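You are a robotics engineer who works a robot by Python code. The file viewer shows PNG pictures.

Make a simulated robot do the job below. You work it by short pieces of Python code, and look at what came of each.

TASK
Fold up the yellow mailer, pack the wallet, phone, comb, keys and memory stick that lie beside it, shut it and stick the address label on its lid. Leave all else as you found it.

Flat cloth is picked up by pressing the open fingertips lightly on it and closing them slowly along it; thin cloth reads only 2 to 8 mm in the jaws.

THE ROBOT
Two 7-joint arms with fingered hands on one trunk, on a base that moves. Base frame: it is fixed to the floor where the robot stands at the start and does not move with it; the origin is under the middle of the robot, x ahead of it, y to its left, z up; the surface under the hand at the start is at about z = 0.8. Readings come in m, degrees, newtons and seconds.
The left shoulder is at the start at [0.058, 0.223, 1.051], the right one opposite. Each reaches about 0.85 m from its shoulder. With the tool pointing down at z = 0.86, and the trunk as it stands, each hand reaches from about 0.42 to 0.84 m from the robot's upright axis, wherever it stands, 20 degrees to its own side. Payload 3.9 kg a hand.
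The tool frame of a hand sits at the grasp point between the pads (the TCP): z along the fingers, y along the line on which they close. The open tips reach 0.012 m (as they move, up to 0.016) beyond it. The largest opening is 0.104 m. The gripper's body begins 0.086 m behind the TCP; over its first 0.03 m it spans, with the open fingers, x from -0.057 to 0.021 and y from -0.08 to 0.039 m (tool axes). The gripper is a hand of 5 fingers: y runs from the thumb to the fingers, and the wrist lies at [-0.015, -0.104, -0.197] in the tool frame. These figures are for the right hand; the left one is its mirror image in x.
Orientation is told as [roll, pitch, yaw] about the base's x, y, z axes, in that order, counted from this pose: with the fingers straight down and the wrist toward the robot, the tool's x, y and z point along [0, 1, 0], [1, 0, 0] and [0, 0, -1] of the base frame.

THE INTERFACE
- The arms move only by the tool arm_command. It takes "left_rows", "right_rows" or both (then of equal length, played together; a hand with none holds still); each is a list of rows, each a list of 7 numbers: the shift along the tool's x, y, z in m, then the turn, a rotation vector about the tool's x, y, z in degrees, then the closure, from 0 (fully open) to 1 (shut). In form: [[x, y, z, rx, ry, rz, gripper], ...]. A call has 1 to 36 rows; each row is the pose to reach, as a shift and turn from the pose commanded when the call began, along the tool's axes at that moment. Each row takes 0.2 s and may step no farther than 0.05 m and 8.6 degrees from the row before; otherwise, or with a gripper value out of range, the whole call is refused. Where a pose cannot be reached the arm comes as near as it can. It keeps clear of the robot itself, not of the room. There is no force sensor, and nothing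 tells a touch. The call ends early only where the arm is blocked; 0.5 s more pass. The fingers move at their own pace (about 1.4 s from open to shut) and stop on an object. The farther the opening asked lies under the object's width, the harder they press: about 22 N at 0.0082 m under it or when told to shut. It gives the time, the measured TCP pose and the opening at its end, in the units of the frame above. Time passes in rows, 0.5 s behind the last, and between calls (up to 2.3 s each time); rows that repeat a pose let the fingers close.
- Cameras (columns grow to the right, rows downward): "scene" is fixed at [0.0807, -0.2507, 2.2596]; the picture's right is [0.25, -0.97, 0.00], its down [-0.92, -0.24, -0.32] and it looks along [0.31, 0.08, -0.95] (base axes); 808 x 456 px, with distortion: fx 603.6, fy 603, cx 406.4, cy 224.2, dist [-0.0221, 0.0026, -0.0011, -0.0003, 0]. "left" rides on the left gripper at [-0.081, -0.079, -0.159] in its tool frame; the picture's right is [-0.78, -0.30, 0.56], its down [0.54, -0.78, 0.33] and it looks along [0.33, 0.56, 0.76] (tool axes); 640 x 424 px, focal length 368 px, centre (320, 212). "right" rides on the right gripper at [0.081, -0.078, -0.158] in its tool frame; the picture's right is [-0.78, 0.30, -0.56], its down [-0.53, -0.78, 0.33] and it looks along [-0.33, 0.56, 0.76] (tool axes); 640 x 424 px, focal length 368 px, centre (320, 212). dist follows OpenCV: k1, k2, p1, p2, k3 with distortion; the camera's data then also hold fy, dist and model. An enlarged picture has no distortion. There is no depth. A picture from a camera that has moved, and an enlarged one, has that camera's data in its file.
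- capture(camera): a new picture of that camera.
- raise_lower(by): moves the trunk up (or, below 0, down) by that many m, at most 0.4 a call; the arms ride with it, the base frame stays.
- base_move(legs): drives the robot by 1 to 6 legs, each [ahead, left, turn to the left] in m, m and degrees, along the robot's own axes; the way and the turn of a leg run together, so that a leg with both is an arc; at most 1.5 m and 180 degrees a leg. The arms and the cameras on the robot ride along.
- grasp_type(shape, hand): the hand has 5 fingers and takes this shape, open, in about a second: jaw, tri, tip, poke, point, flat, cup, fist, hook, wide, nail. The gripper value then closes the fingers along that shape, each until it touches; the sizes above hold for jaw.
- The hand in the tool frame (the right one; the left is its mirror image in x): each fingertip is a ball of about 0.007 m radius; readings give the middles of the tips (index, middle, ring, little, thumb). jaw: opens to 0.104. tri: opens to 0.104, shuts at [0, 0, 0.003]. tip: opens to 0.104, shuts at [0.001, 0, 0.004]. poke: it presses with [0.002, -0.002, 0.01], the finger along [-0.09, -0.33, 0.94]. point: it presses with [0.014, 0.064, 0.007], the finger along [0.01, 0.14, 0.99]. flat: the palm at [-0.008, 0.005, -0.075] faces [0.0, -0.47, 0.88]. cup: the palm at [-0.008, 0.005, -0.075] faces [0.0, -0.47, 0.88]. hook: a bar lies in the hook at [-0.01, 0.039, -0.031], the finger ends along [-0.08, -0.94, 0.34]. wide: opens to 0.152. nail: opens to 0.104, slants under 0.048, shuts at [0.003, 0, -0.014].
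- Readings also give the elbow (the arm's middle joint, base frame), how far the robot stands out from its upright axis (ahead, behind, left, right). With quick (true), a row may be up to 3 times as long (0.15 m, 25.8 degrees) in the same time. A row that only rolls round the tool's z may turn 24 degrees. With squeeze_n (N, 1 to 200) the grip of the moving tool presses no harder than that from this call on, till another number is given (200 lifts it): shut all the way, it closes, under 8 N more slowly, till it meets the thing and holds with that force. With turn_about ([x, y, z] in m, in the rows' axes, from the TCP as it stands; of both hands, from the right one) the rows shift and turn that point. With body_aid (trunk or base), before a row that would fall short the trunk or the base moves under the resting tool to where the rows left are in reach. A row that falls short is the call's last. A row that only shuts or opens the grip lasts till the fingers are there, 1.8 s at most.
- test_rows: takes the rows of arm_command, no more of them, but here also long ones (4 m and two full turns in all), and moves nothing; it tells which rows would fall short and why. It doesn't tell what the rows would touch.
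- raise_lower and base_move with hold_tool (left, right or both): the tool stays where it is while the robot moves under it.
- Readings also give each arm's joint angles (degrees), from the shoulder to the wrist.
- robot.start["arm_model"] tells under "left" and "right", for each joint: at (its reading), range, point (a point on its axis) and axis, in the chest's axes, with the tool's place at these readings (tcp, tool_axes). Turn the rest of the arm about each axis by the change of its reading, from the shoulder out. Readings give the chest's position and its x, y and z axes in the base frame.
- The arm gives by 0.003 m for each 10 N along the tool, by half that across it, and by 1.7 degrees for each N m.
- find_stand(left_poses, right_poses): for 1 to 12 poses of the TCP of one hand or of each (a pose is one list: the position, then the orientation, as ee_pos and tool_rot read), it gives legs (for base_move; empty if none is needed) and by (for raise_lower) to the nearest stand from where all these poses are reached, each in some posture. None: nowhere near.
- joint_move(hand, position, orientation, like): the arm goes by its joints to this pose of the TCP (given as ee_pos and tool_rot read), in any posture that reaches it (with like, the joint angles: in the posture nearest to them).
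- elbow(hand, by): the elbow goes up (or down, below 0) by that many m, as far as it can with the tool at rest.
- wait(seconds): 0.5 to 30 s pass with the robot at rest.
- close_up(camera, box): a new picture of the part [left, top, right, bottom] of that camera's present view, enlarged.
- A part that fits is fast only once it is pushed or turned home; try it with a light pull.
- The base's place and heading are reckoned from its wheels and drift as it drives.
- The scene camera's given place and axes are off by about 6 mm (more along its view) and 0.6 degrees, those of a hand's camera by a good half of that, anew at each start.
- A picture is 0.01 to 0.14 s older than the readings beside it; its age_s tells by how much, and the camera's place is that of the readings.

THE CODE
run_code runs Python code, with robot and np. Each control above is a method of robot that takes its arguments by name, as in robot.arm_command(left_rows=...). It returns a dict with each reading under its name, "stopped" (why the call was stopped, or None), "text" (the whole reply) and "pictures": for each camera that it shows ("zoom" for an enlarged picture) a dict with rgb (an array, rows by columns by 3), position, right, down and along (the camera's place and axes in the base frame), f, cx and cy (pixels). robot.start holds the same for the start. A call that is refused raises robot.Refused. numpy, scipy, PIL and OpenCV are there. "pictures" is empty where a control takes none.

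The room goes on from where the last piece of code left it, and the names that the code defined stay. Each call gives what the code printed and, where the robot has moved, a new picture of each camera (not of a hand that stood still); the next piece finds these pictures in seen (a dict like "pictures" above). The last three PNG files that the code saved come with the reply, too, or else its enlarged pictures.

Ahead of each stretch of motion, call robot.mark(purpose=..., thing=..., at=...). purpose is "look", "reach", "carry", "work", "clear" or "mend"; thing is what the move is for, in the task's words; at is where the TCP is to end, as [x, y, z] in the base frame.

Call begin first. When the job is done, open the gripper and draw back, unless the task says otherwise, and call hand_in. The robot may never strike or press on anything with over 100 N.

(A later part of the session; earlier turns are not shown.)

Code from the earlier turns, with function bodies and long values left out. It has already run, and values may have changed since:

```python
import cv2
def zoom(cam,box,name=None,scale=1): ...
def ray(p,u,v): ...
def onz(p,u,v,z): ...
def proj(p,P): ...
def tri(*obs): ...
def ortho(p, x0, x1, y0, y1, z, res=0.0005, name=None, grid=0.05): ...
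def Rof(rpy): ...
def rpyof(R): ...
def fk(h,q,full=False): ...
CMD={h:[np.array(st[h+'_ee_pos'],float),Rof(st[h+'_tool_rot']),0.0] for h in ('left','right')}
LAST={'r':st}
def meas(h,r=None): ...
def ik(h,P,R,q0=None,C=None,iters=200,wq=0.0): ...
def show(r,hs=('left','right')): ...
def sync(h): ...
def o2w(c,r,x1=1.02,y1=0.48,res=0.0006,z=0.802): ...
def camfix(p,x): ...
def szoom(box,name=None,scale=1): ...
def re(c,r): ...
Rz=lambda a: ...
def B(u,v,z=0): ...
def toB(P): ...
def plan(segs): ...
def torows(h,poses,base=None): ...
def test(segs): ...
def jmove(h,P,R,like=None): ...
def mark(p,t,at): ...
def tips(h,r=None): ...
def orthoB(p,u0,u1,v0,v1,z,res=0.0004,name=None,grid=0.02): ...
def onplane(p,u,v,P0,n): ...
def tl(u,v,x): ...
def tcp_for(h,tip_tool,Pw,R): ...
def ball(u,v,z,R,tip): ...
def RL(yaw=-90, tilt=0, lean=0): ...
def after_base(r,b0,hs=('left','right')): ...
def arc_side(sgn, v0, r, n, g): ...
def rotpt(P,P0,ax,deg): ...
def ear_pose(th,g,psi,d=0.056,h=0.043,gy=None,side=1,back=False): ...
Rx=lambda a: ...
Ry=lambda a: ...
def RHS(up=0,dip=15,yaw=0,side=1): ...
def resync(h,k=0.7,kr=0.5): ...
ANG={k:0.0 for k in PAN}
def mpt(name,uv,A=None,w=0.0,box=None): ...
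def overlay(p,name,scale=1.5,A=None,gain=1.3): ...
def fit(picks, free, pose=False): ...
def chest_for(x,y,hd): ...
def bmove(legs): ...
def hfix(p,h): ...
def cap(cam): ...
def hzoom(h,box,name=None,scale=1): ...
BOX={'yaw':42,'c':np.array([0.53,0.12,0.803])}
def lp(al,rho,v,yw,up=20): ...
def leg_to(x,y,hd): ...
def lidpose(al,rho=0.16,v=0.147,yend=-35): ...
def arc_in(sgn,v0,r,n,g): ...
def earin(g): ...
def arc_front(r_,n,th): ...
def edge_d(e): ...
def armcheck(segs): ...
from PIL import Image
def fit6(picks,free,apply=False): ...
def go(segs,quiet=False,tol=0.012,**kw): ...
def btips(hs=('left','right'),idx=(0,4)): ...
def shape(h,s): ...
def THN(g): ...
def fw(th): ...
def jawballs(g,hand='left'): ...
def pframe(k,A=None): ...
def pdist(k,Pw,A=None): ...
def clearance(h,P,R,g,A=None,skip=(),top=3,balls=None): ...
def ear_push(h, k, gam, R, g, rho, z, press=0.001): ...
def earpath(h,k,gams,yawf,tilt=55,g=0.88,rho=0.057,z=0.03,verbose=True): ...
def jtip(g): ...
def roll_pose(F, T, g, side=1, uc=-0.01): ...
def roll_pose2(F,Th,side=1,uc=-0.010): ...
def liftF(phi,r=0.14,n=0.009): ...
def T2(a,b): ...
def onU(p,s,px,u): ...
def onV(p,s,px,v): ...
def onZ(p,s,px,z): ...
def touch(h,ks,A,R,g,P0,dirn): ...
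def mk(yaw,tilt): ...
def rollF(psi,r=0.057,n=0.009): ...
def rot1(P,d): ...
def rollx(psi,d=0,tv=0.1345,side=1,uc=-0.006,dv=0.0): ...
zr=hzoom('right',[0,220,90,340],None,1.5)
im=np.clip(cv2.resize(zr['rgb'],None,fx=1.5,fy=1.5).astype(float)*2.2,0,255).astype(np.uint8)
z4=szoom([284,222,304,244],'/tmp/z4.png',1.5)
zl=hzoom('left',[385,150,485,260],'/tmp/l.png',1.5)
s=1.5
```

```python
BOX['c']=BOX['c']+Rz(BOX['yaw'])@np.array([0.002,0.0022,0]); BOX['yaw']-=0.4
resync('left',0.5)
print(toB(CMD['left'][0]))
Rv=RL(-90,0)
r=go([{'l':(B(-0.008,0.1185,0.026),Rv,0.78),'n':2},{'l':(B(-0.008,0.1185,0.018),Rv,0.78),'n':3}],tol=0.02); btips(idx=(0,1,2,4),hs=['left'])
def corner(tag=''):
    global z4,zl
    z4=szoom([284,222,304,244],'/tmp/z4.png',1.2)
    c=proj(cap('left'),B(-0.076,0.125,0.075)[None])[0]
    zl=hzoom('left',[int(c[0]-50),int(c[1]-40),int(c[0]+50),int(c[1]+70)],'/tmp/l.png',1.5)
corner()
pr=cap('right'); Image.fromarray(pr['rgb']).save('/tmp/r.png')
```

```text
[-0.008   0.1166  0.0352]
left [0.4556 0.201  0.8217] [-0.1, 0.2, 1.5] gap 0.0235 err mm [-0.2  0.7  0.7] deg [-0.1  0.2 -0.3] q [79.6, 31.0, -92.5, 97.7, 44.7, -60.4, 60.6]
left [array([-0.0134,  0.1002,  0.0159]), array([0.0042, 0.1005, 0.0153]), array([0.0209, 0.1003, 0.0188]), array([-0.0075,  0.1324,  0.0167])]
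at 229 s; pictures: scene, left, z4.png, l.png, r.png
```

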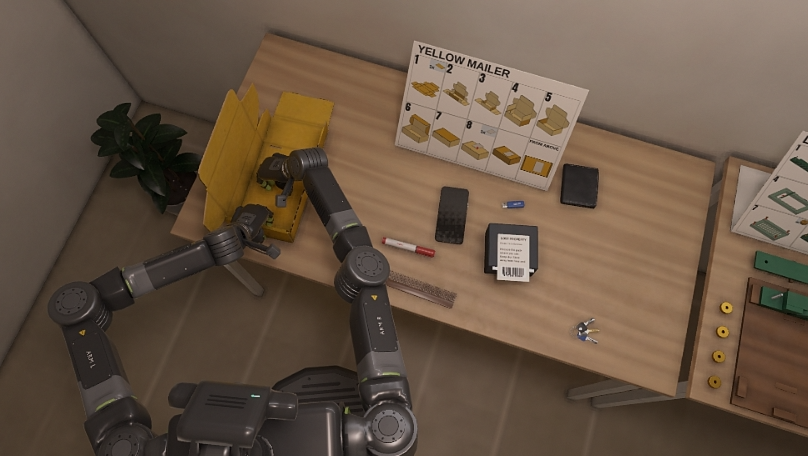

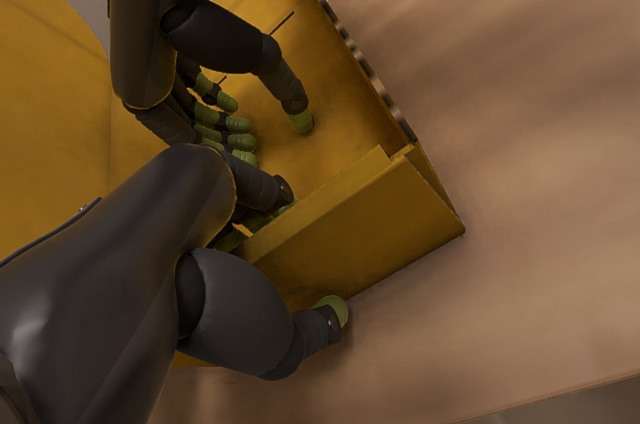

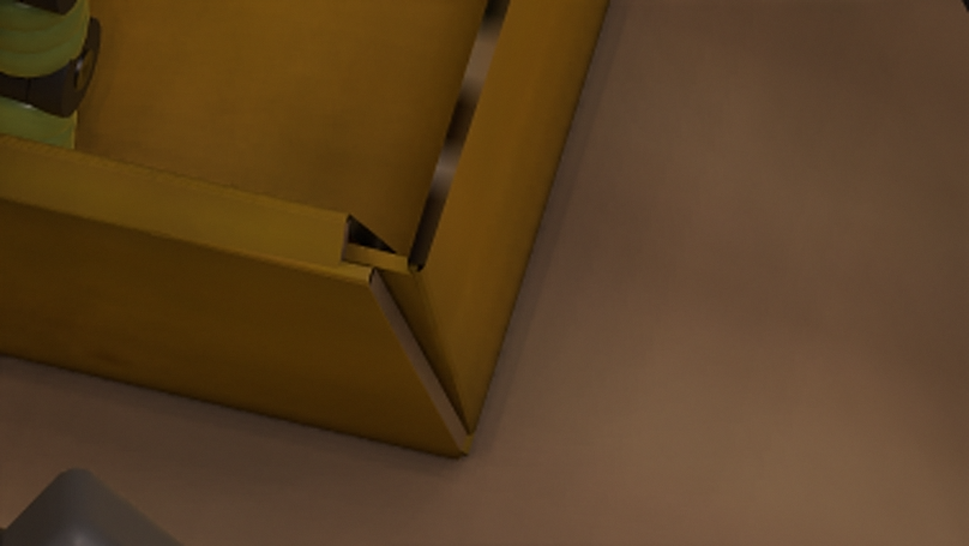

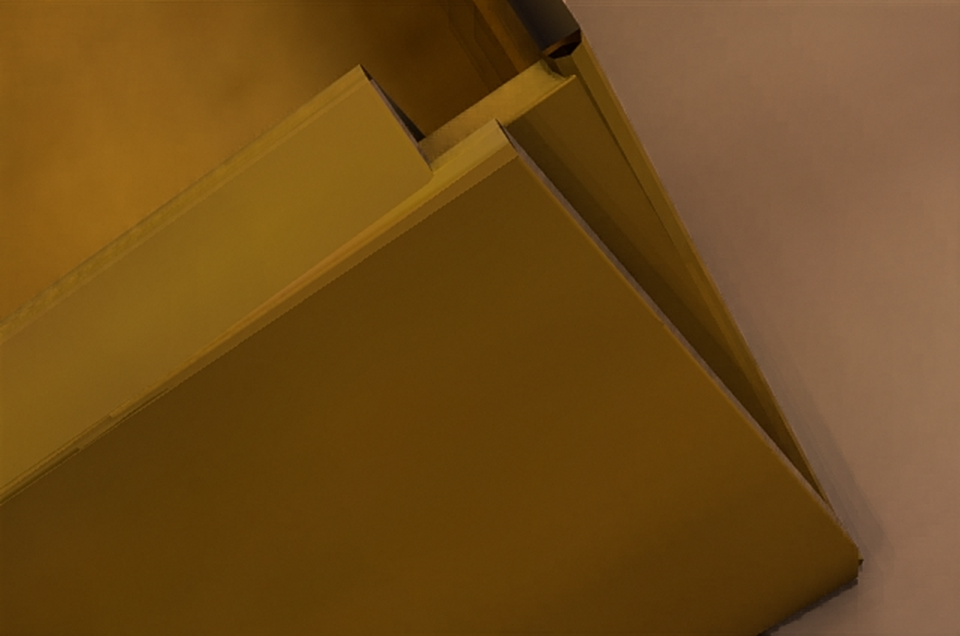

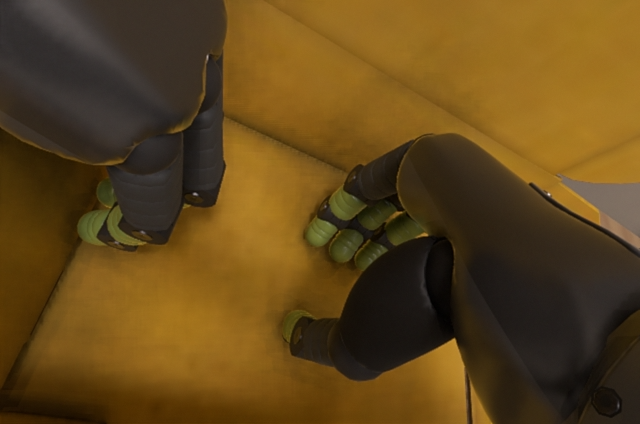

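```python
def handdist(Pl,Rl,gl,Pr,Rr,gr):
    a,ra,na=jawballs(gl,'left'); b,rb_,nb=jawballs(gr,'right')
    A=Pl+a@Rl.T; Bq=Pr+b@Rr.T; D=np.linalg.norm(A[:,None]-Bq[None],axis=2)-ra[:,None]-rb_[None]
    i,j=np.unravel_index(D.argmin(),D.shape); return round(D.min()*1000,1),na[i],nb[j]
ANG.update(outL=90,stL=52,inL=125,front=85,back=88)
for lean in (15,22,30):
    for u0 in (0.0,0.015,0.025):
        R=RL(-90,0,lean); P=B(u0,0.120,0.026)
        print(lean,u0,handdist(P,R,0.85,*meas('right'),0.66),clearance('left',P,R,0.85,skip=('outL','inL','eFL','eBL'),top=3),ik('left',P,R)[0].round())
```

```text
15 0.0 (np.float64(43.0), 'b', 'cam') [(8.9, 'stL', 'm0'), (11.9, 'base', 't0'), (36.6, 'back', 't3')] [ 83.  25. -97.  98.  39. -73.  61.]
15 0.015 (np.float64(51.4), 'b', 'cam') [(8.9, 'stL', 'm0'), (11.9, 'base', 't0'), (21.6, 'back', 't3')] [ 83.  27. -97.  98.  39. -72.  60.]
15 0.025 (np.float64(57.8), 'b', 'cam') [(8.9, 'stL', 'm0'), (11.6, 'back', 't3'), (11.9, 'base', 't0')] [ 84.  28. -97.  98.  39. -71.  59.]
22 0.0 (np.float64(41.7), 'b', 'cam') [(7.1, 'stL', 'm0'), (11.4, 'base', 't0'), (36.8, 'front', 'b')] [  84.   21. -100.   97.   36.  -79.   61.]
22 0.015 (np.float64(48.5), 'b', 'cam') [(7.1, 'stL', 'm0'), (11.4, 'base', 't0'), (24.9, 'back', 't3')] [  84.   23. -100.   97.   36.  -78.   60.]
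22 0.025 (np.float64(54.0), 'b', 'cam') [(7.1, 'stL', 'm0'), (11.4, 'base', 't0'), (14.9, 'back', 't3')] [  85.   25. -100.   98.   36.  -77.   59.]
30 0.0 (np.float64(40.9), 'b', 'cam') [(3.8, 'stL', 'b'), (10.9, 'base', 't0'), (23.7, 'front', 'b')] [  85.   17. -103.   95.   34.  -85.   61.]
30 0.015 (np.float64(48.6), 'b', 'cam') [(3.8, 'stL', 'b'), (10.9, 'base', 't0'), (29.2, 'back', 't3')] [  85.   19. -103.   96.   34.  -83.   60.]
30 0.025 (np.float64(52.8), 'b', 'cam') [(3.8, 'stL', 'b'), (10.9, 'base', 't0'), (19.2, 'back', 't3')] [  85.   20. -103.   96.   33.  -83.   59.]
at 229 s; pictures: none, as the robot has not moved
```

```python
Rp=RL(-90,-8,-3); gp=0.3
FT=np.array([0.004,0.0435,0.004])   # between index and middle tips (left hand)
def presspose(v,z,u=-0.005): return ball(u,v,z,Rp,FT)
Pp=presspose(0.128,0.108)
mark('mend','left side wall of the mailer',presspose(0.125,0.09))
segs=[{'l':(B(-0.008,0.1185,0.035),Rv,0.6),'n':2},{'l':(B(-0.008,0.122,0.075),Rv,0.45),'n':2},{'l':(B(-0.008,0.135,0.113),RL(-90,-4,-2),0.35)},{'l':(Pp,Rp,gp)}]
r=go(segs); btips(idx=(0,1,2,4),hs=['left']); print(r['left_fingertips'])
corner()
zr=hzoom('right',[0,120,260,424],'/tmp/r.png',1.5)
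```

```text
left [0.4065 0.1986 0.9198] [-2.9, 7.9, 1.6] gap 0.0731 err mm [ 2.7  0.5 -1.4] deg [ 0.1 -0.1  0.2] q [89.4, 36.0, -85.8, 107.3, 64.6, -73.4, 57.0]
left [array([-0.0151,  0.1255,  0.1068]), array([0.0024, 0.1255, 0.1063]), array([0.0201, 0.1252, 0.1088]), array([-0.0084,  0.2116,  0.1196])]
[[-0.0066, 0.0433, 0.0044], [0.0109, 0.0433, 0.004], [0.0284, 0.0432, 0.0006], [0.0432, 0.0423, -0.0127], [-0.0003, -0.0438, 0.0033]]
at 231 s; pictures: scene, left, z4.png, l.png, r.png
```

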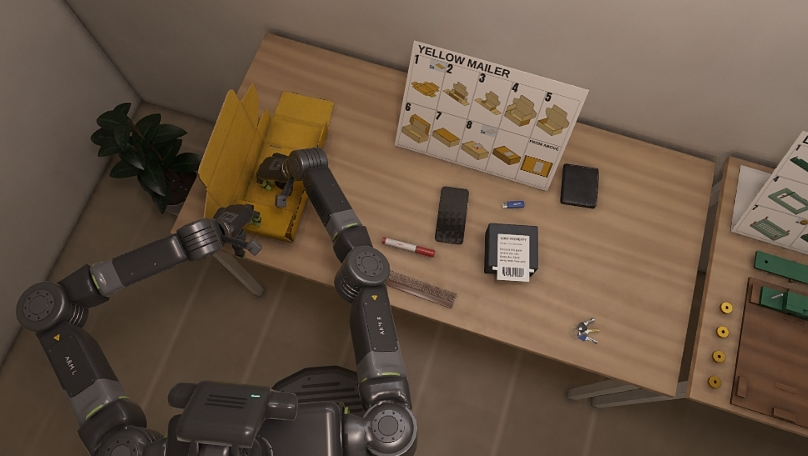

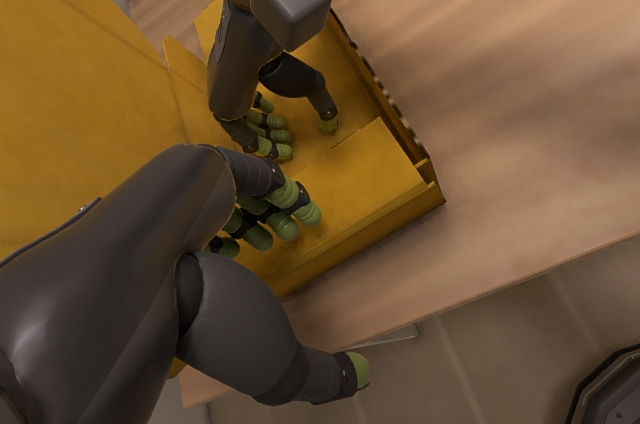

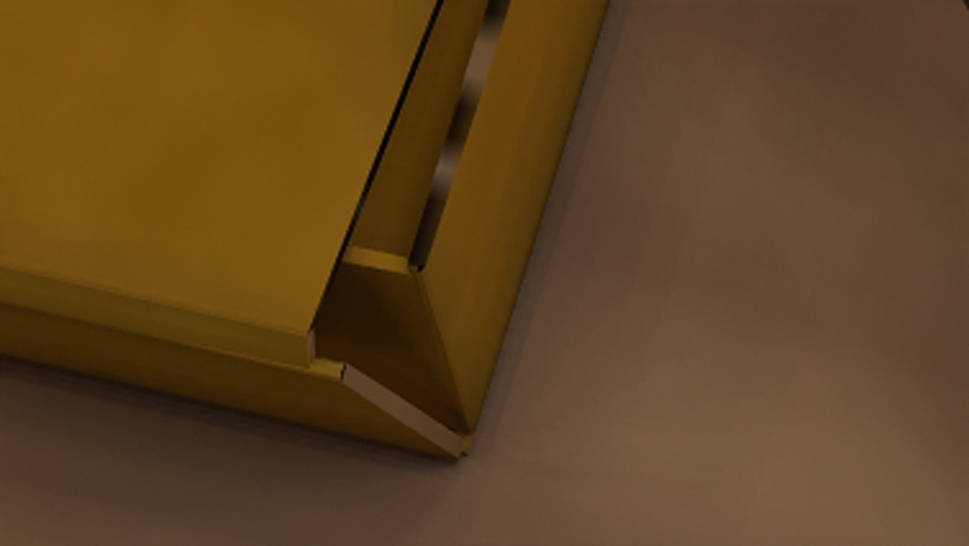

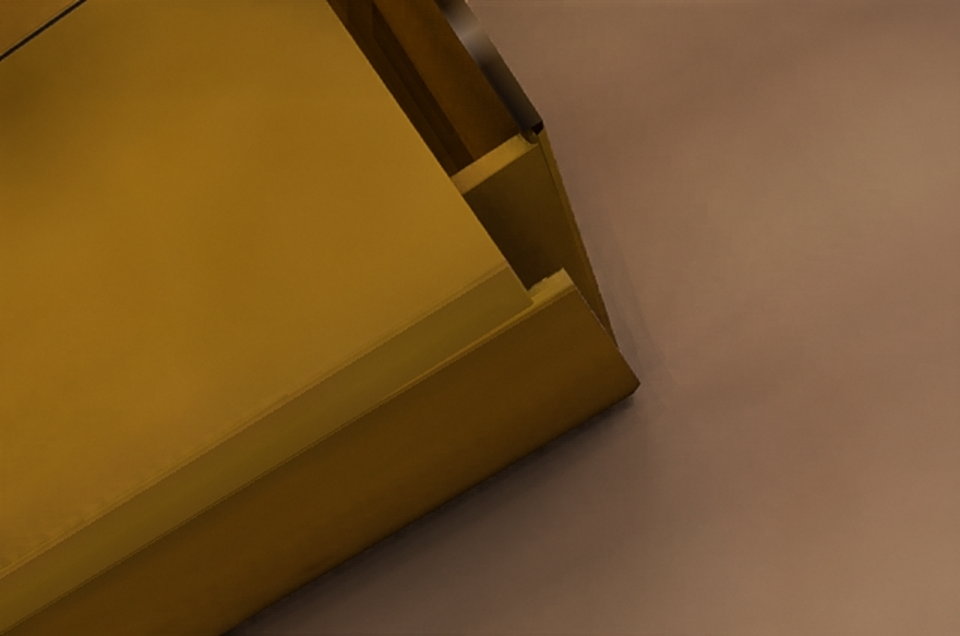

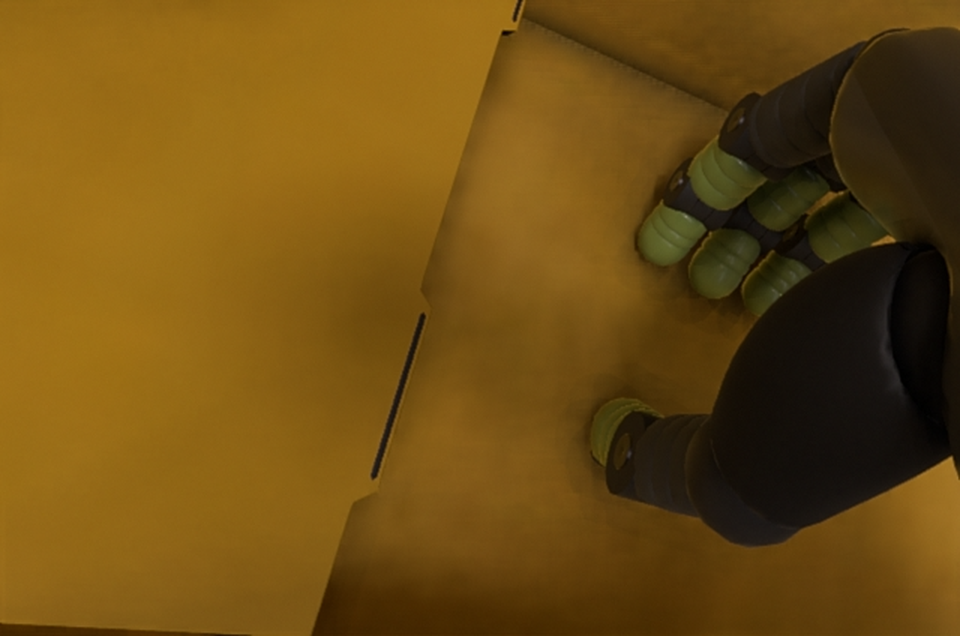

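```python
s=1.5;t=1.2
print('base',T2((zl,s,(636,390)),(z4,t,(459,458))))
print('wall top outer',T2((zl,s,(572,287)),(z4,t,(341,381))))
print('strip h2',T2((zl,s,(532,305)),(z4,t,(306,364))))
print('strip h3',T2((zl,s,(505,264)),(z4,t,(310,329))))
print('ear top outer',T2((zl,s,(536,143)),(z4,t,(408,273))))
pl=cap('left'); z1=szoom([215,175,315,255],'/tmp/z1.png',1.2)
zl2=hzoom('left',[300,80,460,240],'/tmp/l.png',1.5)
```

```text
base (array([-0.0803,  0.1271,  0.0076]), array([ 1. ,  1. , -0.1, -1.5]))
wall top outer (array([-0.0813,  0.1404,  0.0831]), array([ 1.3,  0.9, -0.4, -1.6]))
strip h2 (array([-0.077 ,  0.1404,  0.0856]), array([ 0.9,  0.6, -0.3, -1.1]))
strip h3 (array([-0.0771,  0.1367,  0.0893]), array([ 1. ,  0.5, -0.4, -1.1]))
ear top outer (array([-0.0858,  0.125 ,  0.0841]), array([ 1. ,  0.5, -0.4, -1.1]))
at 231 s; pictures: z1.png, l.png
```

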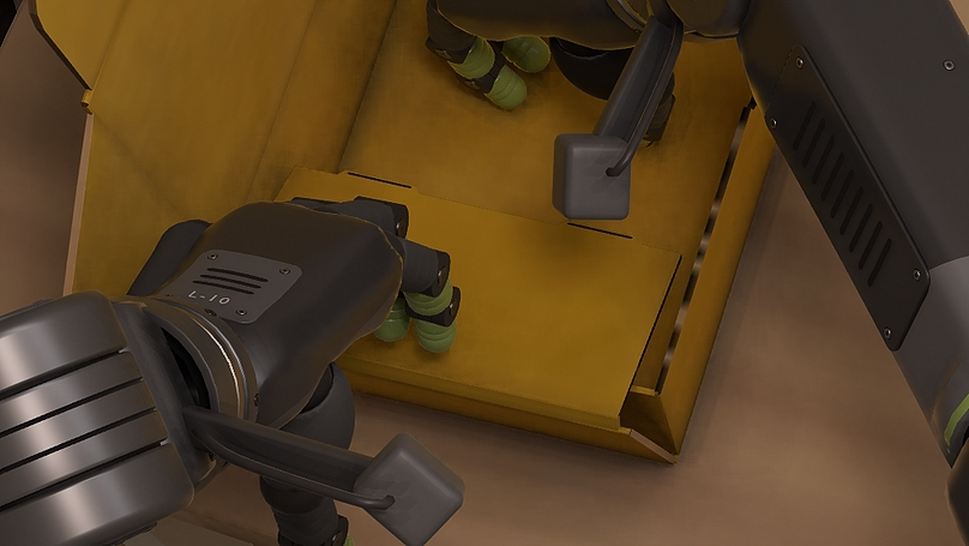

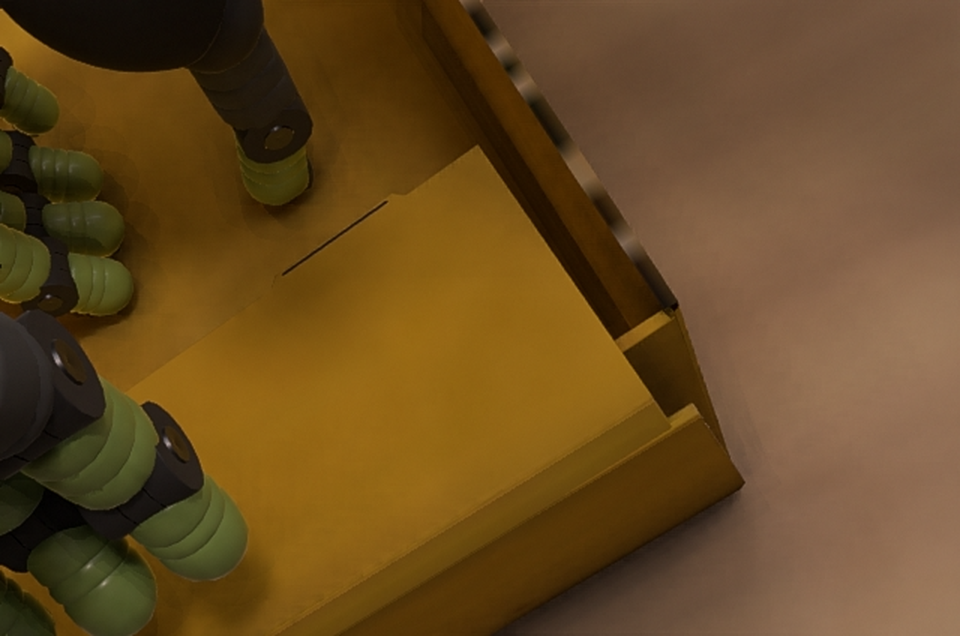

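```python
print('tip',T2((zl2,s,(478,146)),(z1,t,(680,254))))
print('h3',T2((zl2,s,(653,398)),(z1,t,(622,414))))
print('h2',T2((zl2,s,(669,432)),(z1,t,(618,429))))
print('base',T2((zl2,s,(744,484)),(z1,t,(674,463))))
print('tab',T2((zl2,s,(391,195)),(z1,t,(637,238))))
```

```text
tip (array([-0.0743,  0.0664,  0.0654]), array([ 0.6,  0. , -0.4, -0.4]))
h3 (array([-0.0772,  0.1348,  0.0858]), array([ 0.8,  0.4, -0.3, -0.9]))
h2 (array([-0.0765,  0.1394,  0.0823]), array([ 0.9,  0.6, -0.3, -1.1]))
base (array([-0.0809,  0.1273,  0.0092]), array([ 1. ,  0.9, -0.1, -1.4]))
tab (array([-0.057 ,  0.0638,  0.0646]), array([ 0.8, -0. , -0.6, -0.5]))
at 231 s; pictures: none, as the robot has not moved
```

```python
ANG.update(outL=81,stL=57,inL=59,front=85,back=88.5)
Rw=RL(-2,0)
sR=[{'r':(B(-0.008,0.0,0.035),RL(-10,0),0.66),'n':2},
    {'r':(B(-0.025,0.012,0.10),RL(-7,0),0.62),'l':(B(-0.006,0.15,0.115),RL(-90,12),0.25)},
    {'r':(B(-0.083,0.035,0.108),Rw,0.6),'l':(B(-0.006,0.14,0.095),RL(-90,34),0.22)},
    {'r':(B(-0.084,0.035,0.048),Rw,0.65),'l':rollx(98,d=20,tv=0.137),'n':3}]
o=plan(sR)
for h in o: print(h,[(clearance(h,*x,top=1)[0]) for i,x in enumerate(o[h])])
print([handdist(*a,*b)[0] for a,b in zip(o['left'],o['right'])]); test(sR); armcheck(sR)
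```

```text
left [(15.7, 'inL', 't1'), (15.7, 'inL', 't1'), (22.0, 'inL', 't1'), (26.5, 'flL', 'b'), (27.0, 'flL', 'b'), (26.0, 'flL', 'b'), (25.0, 'flL', 'b'), (24.0, 'flL', 'b'), (23.7, 'flL', 'b'), (16.7, 'outL', 't4'), (8.5, 'outL', 't4')]
right [(6.2, 'base', 't1'), (22.2, 'base', 't1'), (24.3, 'front', 'p4'), (26.3, 'front', 'd4'), (28.9, 'front', 't4'), (16.0, 'front', 't4'), (15.2, 'front', 't4'), (27.2, 'front', 't4'), (15.9, 'front', 't4'), (12.9, 'inL', 't0'), (12.3, 'inL', 'd0')]
[np.float64(47.9), np.float64(42.8), np.float64(49.4), np.float64(60.6), np.float64(75.4), np.float64(64.1), np.float64(55.6), np.float64(54.1), np.float64(52.8), np.float64(51.7), np.float64(53.8)]
11 rows: every row is in reach
left fingertips at the last pose, as now bent (base frame): [[0.478, 0.197, 0.904], [0.477, 0.214, 0.904], [0.474, 0.231, 0.907], [0.462, 0.245, 0.914], [0.426, 0.201, 0.834]]
right fingertips at the last pose, as now bent (base frame): [[0.535, 0.151, 0.846], [0.552, 0.15, 0.847], [0.568, 0.152, 0.849], [0.584, 0.154, 0.862], [0.542, 0.1, 0.847]]
left clearance 0.184 (10, array([0.227, 0.21 , 0.902])) ik err 0.0002 elbow range 107.0 122.0
right clearance 0.199 (10, array([ 0.384, -0.226,  1.035])) ik err 0.0 elbow range 31.0 67.0
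at 231 s; pictures: scene
```

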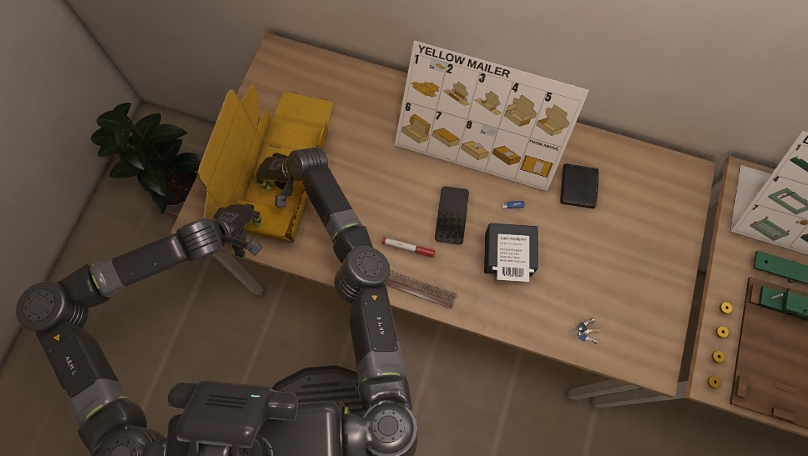

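```python
sR[1]['r']=(B(-0.025,0.005,0.10),RL(-7,0),0.62); sR[2]['r']=(B(-0.083,0.012,0.108),Rw,0.6); sR[3]['r']=(B(-0.0835,0.012,0.048),Rw,0.7)
mark('reach','front wall of the mailer',sR[3]['r'][0])
go(sR,quiet=True); show(LAST['r'])
resync('right',0.9); resync('left',0.7)
r=go([{'r':(B(-0.0835,0.012,0.048),Rw,1.0)}]); btips(hs=['right'],idx=(0,1,2,4))
mark('work','front wall of the mailer',B(-0.078,0.012,0.044))
r=go([{'r':(B(-0.083,0.012,0.0435),Rw,1.0),'n':2},{'r':(B(-0.0775,0.012,0.043),Rw,1.0),'n':2}]); btips(hs=['right'],idx=(0,1,2,4))
corner()
pl=cap('left'); ANG['front']=90; overlay(pl,'/tmp/r.png')
```

```text
left [0.4501 0.2002 0.8723] [-0.3, -54.3, 2.2] gap 0.0745 err mm [ 1.  -1.8  0.4] deg [-0.2  0.   0.1] q [55.4, 41.0, -90.2, 112.5, -45.9, -58.7, 104.5]
right [0.5648 0.1274 0.8486] [-0.1, 0.1, 89.8] gap 0.0321 err mm [ 0.2 -0.8 -2.4] deg [-0.1 -0.1 -0. ] q [75.2, 18.5, -68.9, 57.3, 89.9, -62.7, -40.3]
right [0.5645 0.1277 0.8498] [-0.1, 0.2, 89.8] gap 0.02 err mm [-0.1 -0.5 -1.2] deg [-0.2 -0.1 -0. ] q [75.3, 18.5, -68.9, 57.3, 89.9, -62.8, -40.2]
right [array([-0.0667,  0.0178,  0.043 ]), array([-0.0694,  0.0001,  0.0434]), array([-0.0683, -0.0153,  0.0467]), array([-0.1015,  0.0128,  0.0438])]
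right [0.5643 0.1351 0.8465] [0.0, 0.2, 89.9] gap 0.0 err mm [-0.1  0.9  0.5] deg [-0.2  0.   0.1] q [75.2, 17.1, -68.9, 55.8, 89.6, -62.5, -40.6]
right [array([-0.0719,  0.0179,  0.0408]), array([-0.0724,  0.0012,  0.0395]), array([-0.074 , -0.0162,  0.0442]), array([-0.084 ,  0.0121,  0.0408])]
at 236 s; pictures: scene, right, left, z4.png, l.png, r.png
```

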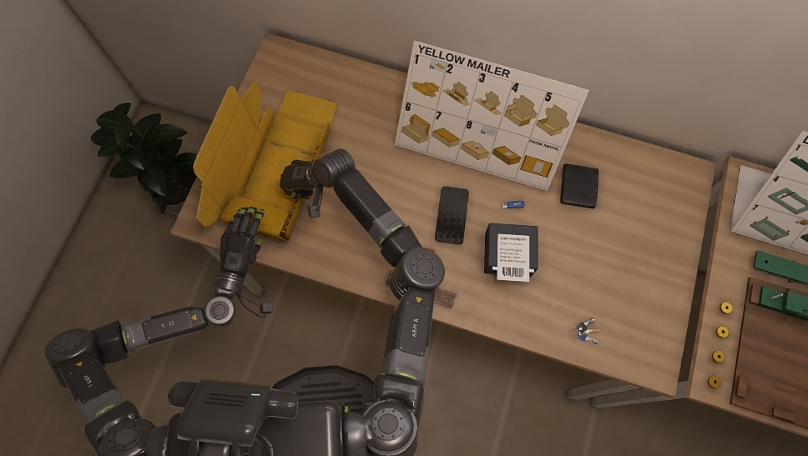

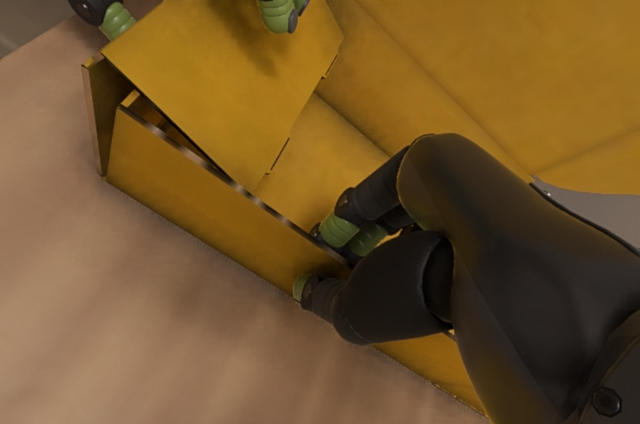

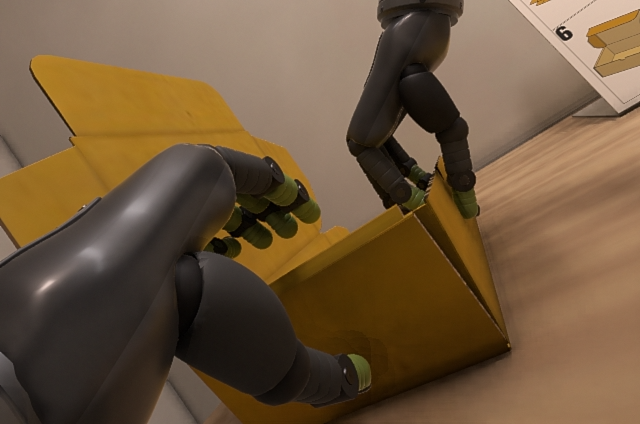

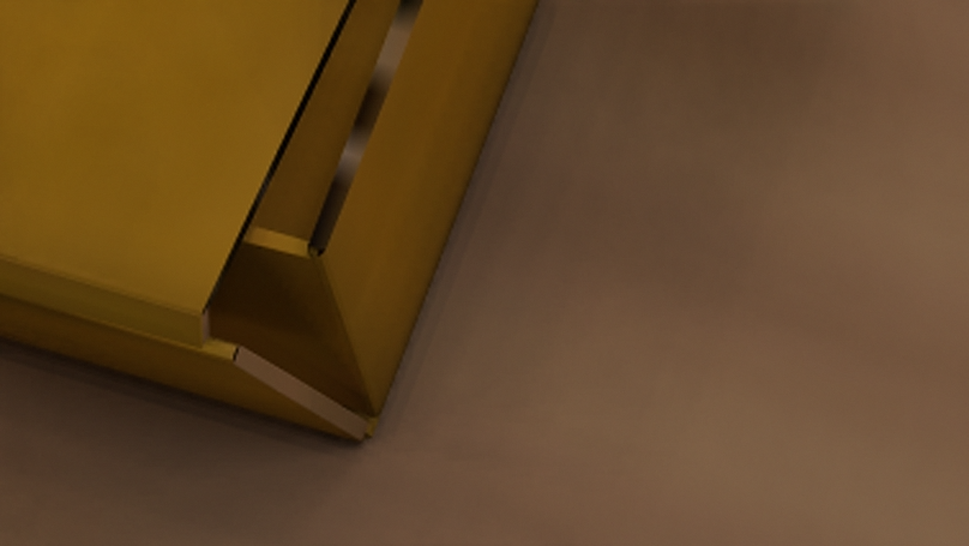

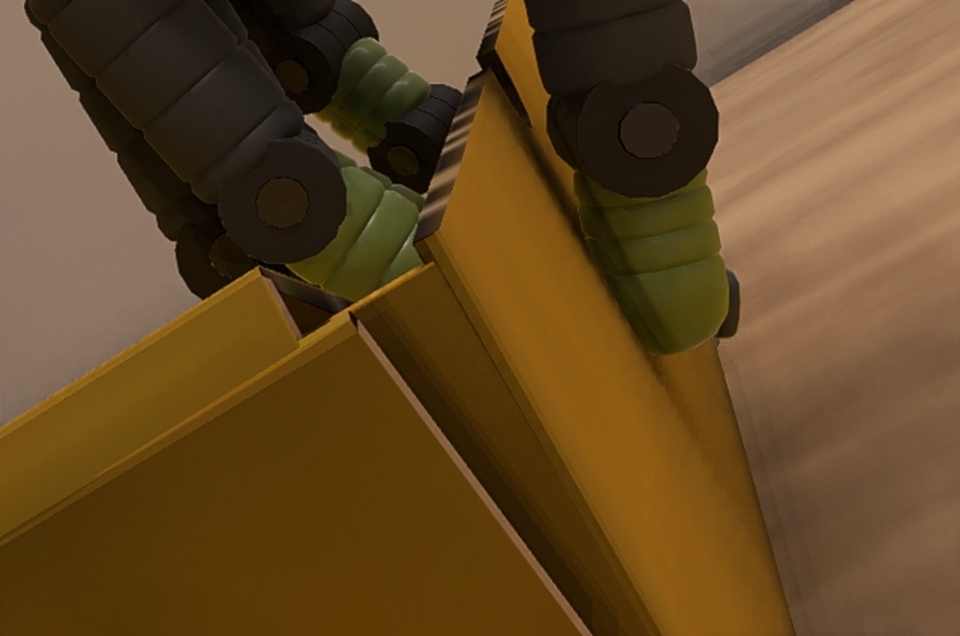

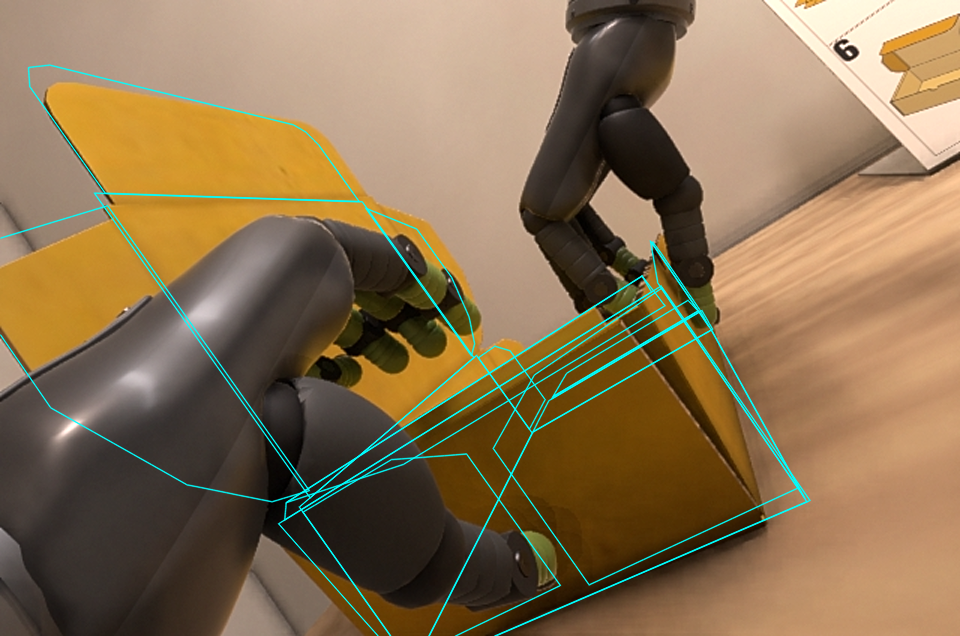

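```python
pl=cap('left'); pr=cap('right'); z1=szoom([160,60,400,320],'/tmp/z1.png',1.5)
Image.fromarray(cv2.resize(pr['rgb'],None,fx=1.5,fy=1.5,interpolation=cv2.INTER_CUBIC)).save('/tmp/r.png')
```

```text
at 236 s; pictures: z1.png, r.png
```

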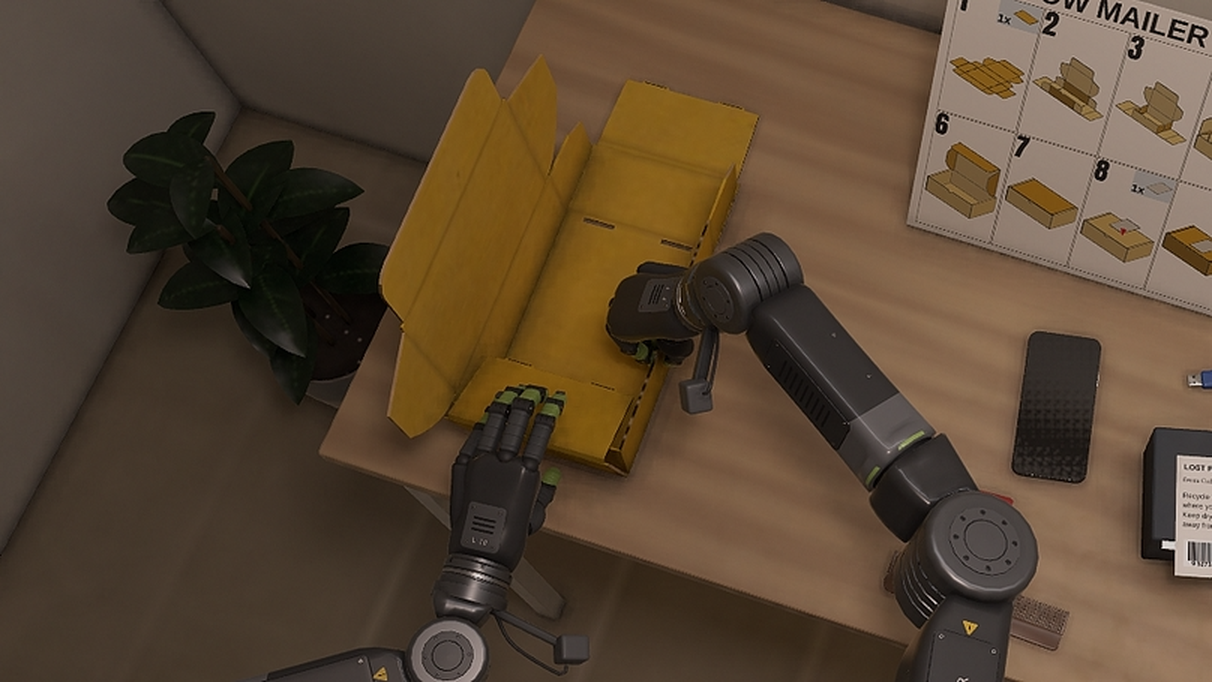

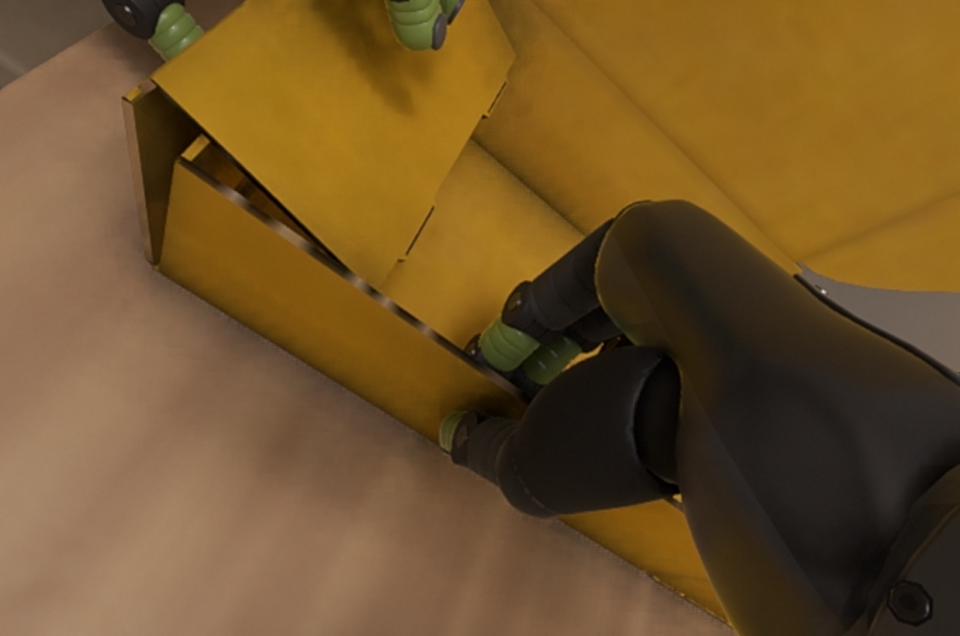

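```python
s=1.5
picks=[(z1,s,'inR',(0.0737,-0.288),(627,80)),(z1,s,'inR',(-0.0737,-0.288),(759,115)),(z1,s,'base',(-0.0805,0.127),(627,475)),(z1,s,'base',(0.0425,-0.12),(599,223)),(z1,s,'base',(-0.0425,-0.12),(676,244)),
(pr,s,'base',(-0.0805,0.127),(152,263)),(pr,s,'front',(-0.160,0.1235),(180,159)),(pr,s,'outL',(-0.0805,0.208),(128,97)),(pl,1,'base',(-0.0805,0.127),(509,349)),(pl,1,'outL',(-0.0805,0.208),(413,212)),(pl,1,'front',(-0.160,0.1235),(427,203)),(pr,s,'base',(-0.0805,-0.126),(651,574)),
(z1,s,'lid',(0.3155,-0.116),(503,99)),(z1,s,'lid',(0.3155,0.116),(402,322))]
x=fit6(picks,['front','back','outL','outR'])
fit(picks,['front','back','outL'],pose=True); btips(idx=(0,1,2,4))
```

```text
dxyz mm [ 7.7  7.4 -0.6] rot u,v,z [-0.76 -1.1  -3.8 ] {'front': np.float64(84.7), 'back': np.float64(88.3), 'outL': np.float64(79.5), 'outR': np.float64(-1.9)} res [ 1.  -0.8  0.7  0.5  0.1  0.2  0.  -1.1  0.7 -0.1 -0.   2.6 -0.9  0.5 -0.7  1.7 -1.1  0.2 -1.4  0.9 -2.  -2.  -2.1 -1.6  0.5 -1.5 -0.9  2.9]
{'front': np.float64(84.2), 'back': np.float64(89.2), 'outL': np.float64(79.5)} {'yaw': np.float64(88.3826017749714), 'c': array([0.5807, 0.2187, 0.803 ])} res mm [ 0.4 -1.  -0.1 -0.4  1.   0.3  0.  -0.1  1.2  0.7 -1.6  1.9 -0.3 -1.4  0.  -3.2 -1.7 -5.7 -5.6 -5.9 -3.9 -9.4 -2.4 -1.9  0.9 -3.5 -1.   3.9]
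left [array([-0.0245,  0.1017,  0.1021]), array([-0.008 ,  0.1016,  0.1021]), array([0.0085, 0.1062, 0.1058]), array([-0.0224,  0.1536,  0.0305])]
right [array([-0.0797,  0.0201,  0.0408]), array([-0.0792,  0.0034,  0.0395]), array([-0.0798, -0.0141,  0.0442]), array([-0.0914,  0.0136,  0.0408])]
at 236 s; pictures: none, as the robot has not moved
```

```python
BOX['yaw']=88.2; BOX['c']=np.array([0.5815,0.2188,0.803]); Rb=Rz(BOX['yaw']); eu=Rb[:,0]; ev=Rb[:,1]
P0=CMD['right'][0].copy()
r=go([{'r':(P0-[0,0,0.006],None,1.0),'n':2},{'r':(P0-[0,0,0.0065]+eu*0.0065,None,1.0),'n':3}]); btips(hs=['right'],idx=(0,1,2,4))
pl=cap('left'); pr=cap('right'); ANG.update(front=91,back=88.5,outL=80); overlay(pl,'/tmp/l.png'); overlay(pr,'/tmp/r.png')
z4=szoom([278,220,298,242],'/tmp/z4.png',1.2)
```

```text
right [0.564  0.1405 0.8456] [-0.2, 0.2, 89.8] gap 0.0 err mm [-0.6 -0.2  6.1] deg [-0.2 -0.2 -0. ] q [75.3, 15.9, -68.8, 54.3, 89.4, -62.3, -41.0]
right [array([-0.0758,  0.0227,  0.0398]), array([-0.074 ,  0.0037,  0.0395]), array([-0.075 , -0.0114,  0.0436]), array([-0.0868,  0.0158,  0.0398])]
at 237 s; pictures: scene, right, l.png, r.png, z4.png
```

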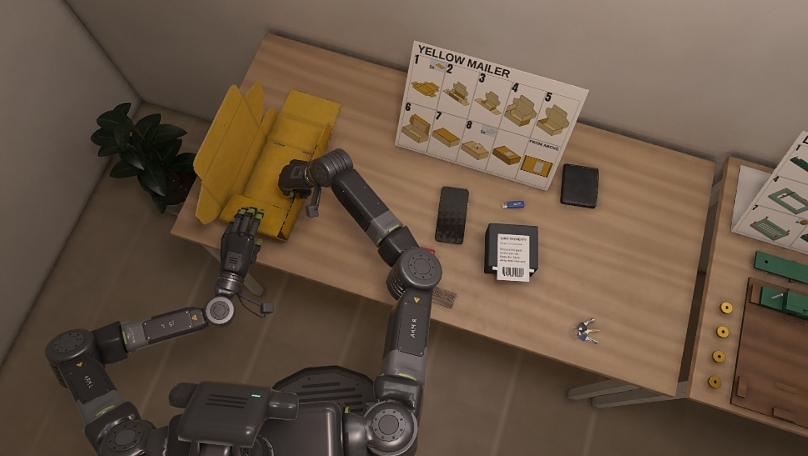

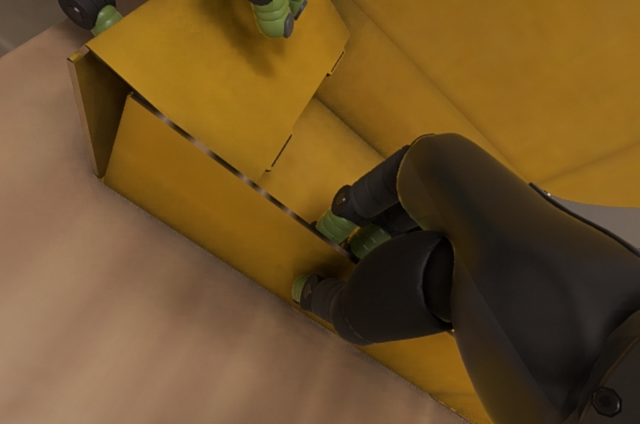

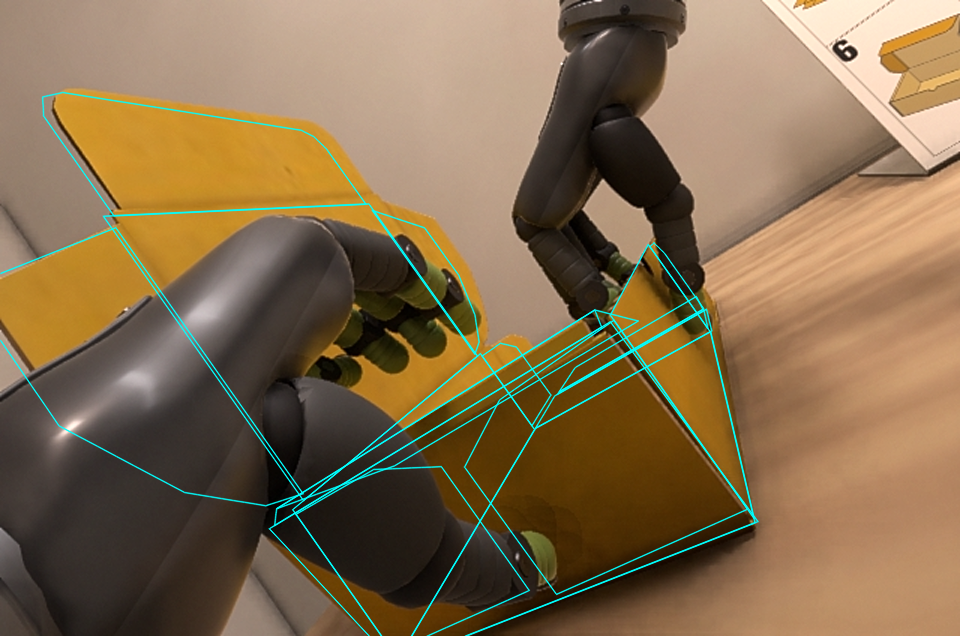

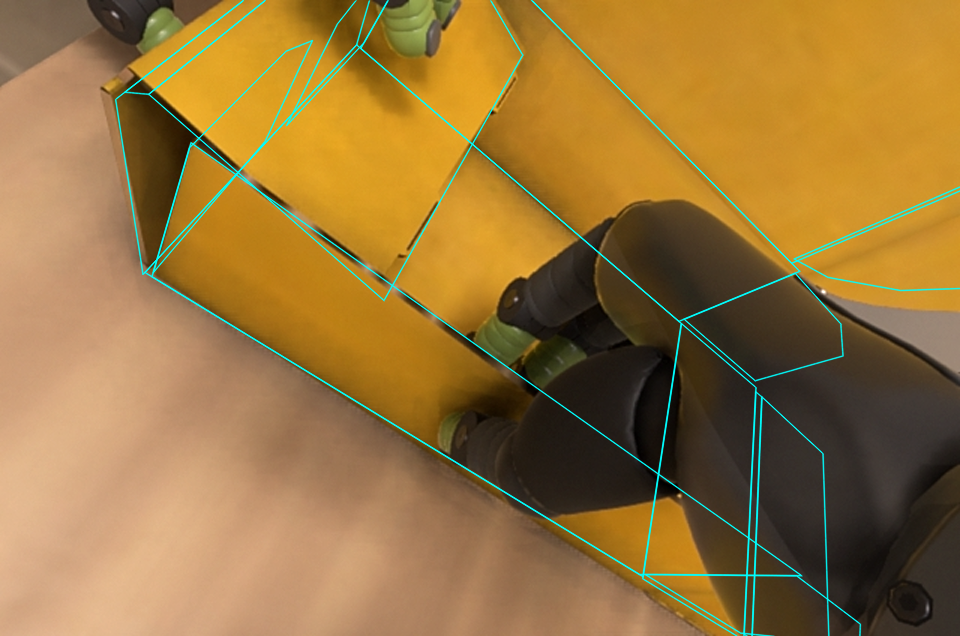

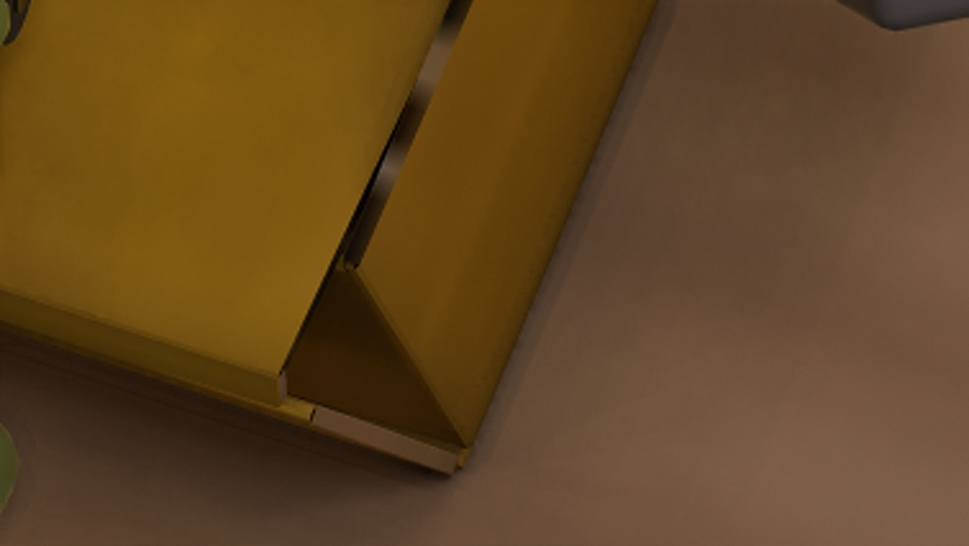

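```python
BOX['yaw']=87.7; BOX['c']=np.array([0.5815,0.2185,0.803]); Rb=Rz(BOX['yaw']); eu=Rb[:,0]; ev=Rb[:,1]
def rollx(psi,d=0,tv=0.132,side=1,uc=-0.006,dv=0.0):
    F=rollF(psi,r=np.interp(psi,[105,180],[0.044,0.057]),n=0.0075)+[dv,0]; Th=(tv,np.interp(psi,[105,180],[0.036,0.025]))
    return roll_pose2(rot1(F,d),rot1(Th,d),side,uc)
X=[rollx(100,d=22),rollx(100,d=14),rollx(104,d=7),rollx(110),rollx(122),rollx(134),rollx(146),rollx(157),rollx(167),rollx(175)]
for x in X: print(toB(x[0]).round(3),round(-rpyof(x[1])[1]),round(x[2],2))
Pf=B(-0.006,0.1225,0.027)
segs=[{'l':X[0],'r':(CMD['right'][0]-eu*0.001,None,1.0),'n':2}]+[{'l':x} for x in X[1:]]+[{'l':(Pf+[0,0,0.001],RL(-90,0),0.93)},{'l':(Pf,RL(-90,0),1.0)},{'l':(Pf-[0,0,0.002],RL(-90,0),1.0),'n':3}]
mark('work','left side wall of the mailer',Pf)
r=go(segs,tol=0.02); btips(idx=(0,1,2,4),hs=['left'])
def corner(u=-0.076,v=0.125,hand='left'):
    global z4,zl
    c=proj(cap('scene'),B(u,v,0.05)[None])[0]
    z4=szoom([int(c[0]-10),int(c[1]-11),int(c[0]+10),int(c[1]+11)],'/tmp/z4.png',1.2)
    c=proj(cap(hand),B(u,v,0.075)[None])[0]
    zl=hzoom(hand,[int(c[0]-50),int(c[1]-40),int(c[0]+50),int(c[1]+70)],'/tmp/l.png',1.5)
corner()
zr=hzoom('right',[60,40,360,300],'/tmp/r.png',1.5)
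```

```text
[-0.006  0.131  0.066] 63 0.43
[-0.006  0.122  0.067] 55 0.43
[-0.006  0.114  0.064] 46 0.45
[-0.006  0.105  0.059] 36 0.47
[-0.006  0.105  0.053] 30 0.52
[-0.006  0.106  0.047] 24 0.59
[-0.006  0.109  0.041] 17 0.67
[-0.006  0.112  0.036] 11 0.75
[-0.006  0.116  0.032] 6 0.83
[-0.006  0.119  0.029] 1 0.9
left [0.4582 0.2182 0.829 ] [0.1, 0.0, -2.3] gap 0.0157 err mm [-0.7  0.8  1. ] deg [ 0.1 -0.  -0. ] q [92.4, 32.0, -108.2, 97.3, 52.0, -48.3, 62.0]
right [0.5641 0.141  0.8454] [-0.2, -0.1, 89.8] gap 0.0 err mm [-0.5  1.3  5.9] deg [ 0.1 -0.2 -0. ] q [75.0, 16.1, -68.8, 54.5, 89.3, -62.0, -41.0]
left [array([-0.0116,  0.1107,  0.0228]), array([0.0068, 0.1098, 0.0228]), array([0.0221, 0.1061, 0.0267]), array([-0.0063,  0.1306,  0.0254])]
at 241 s; pictures: scene, left, z4.png, l.png, r.png
```

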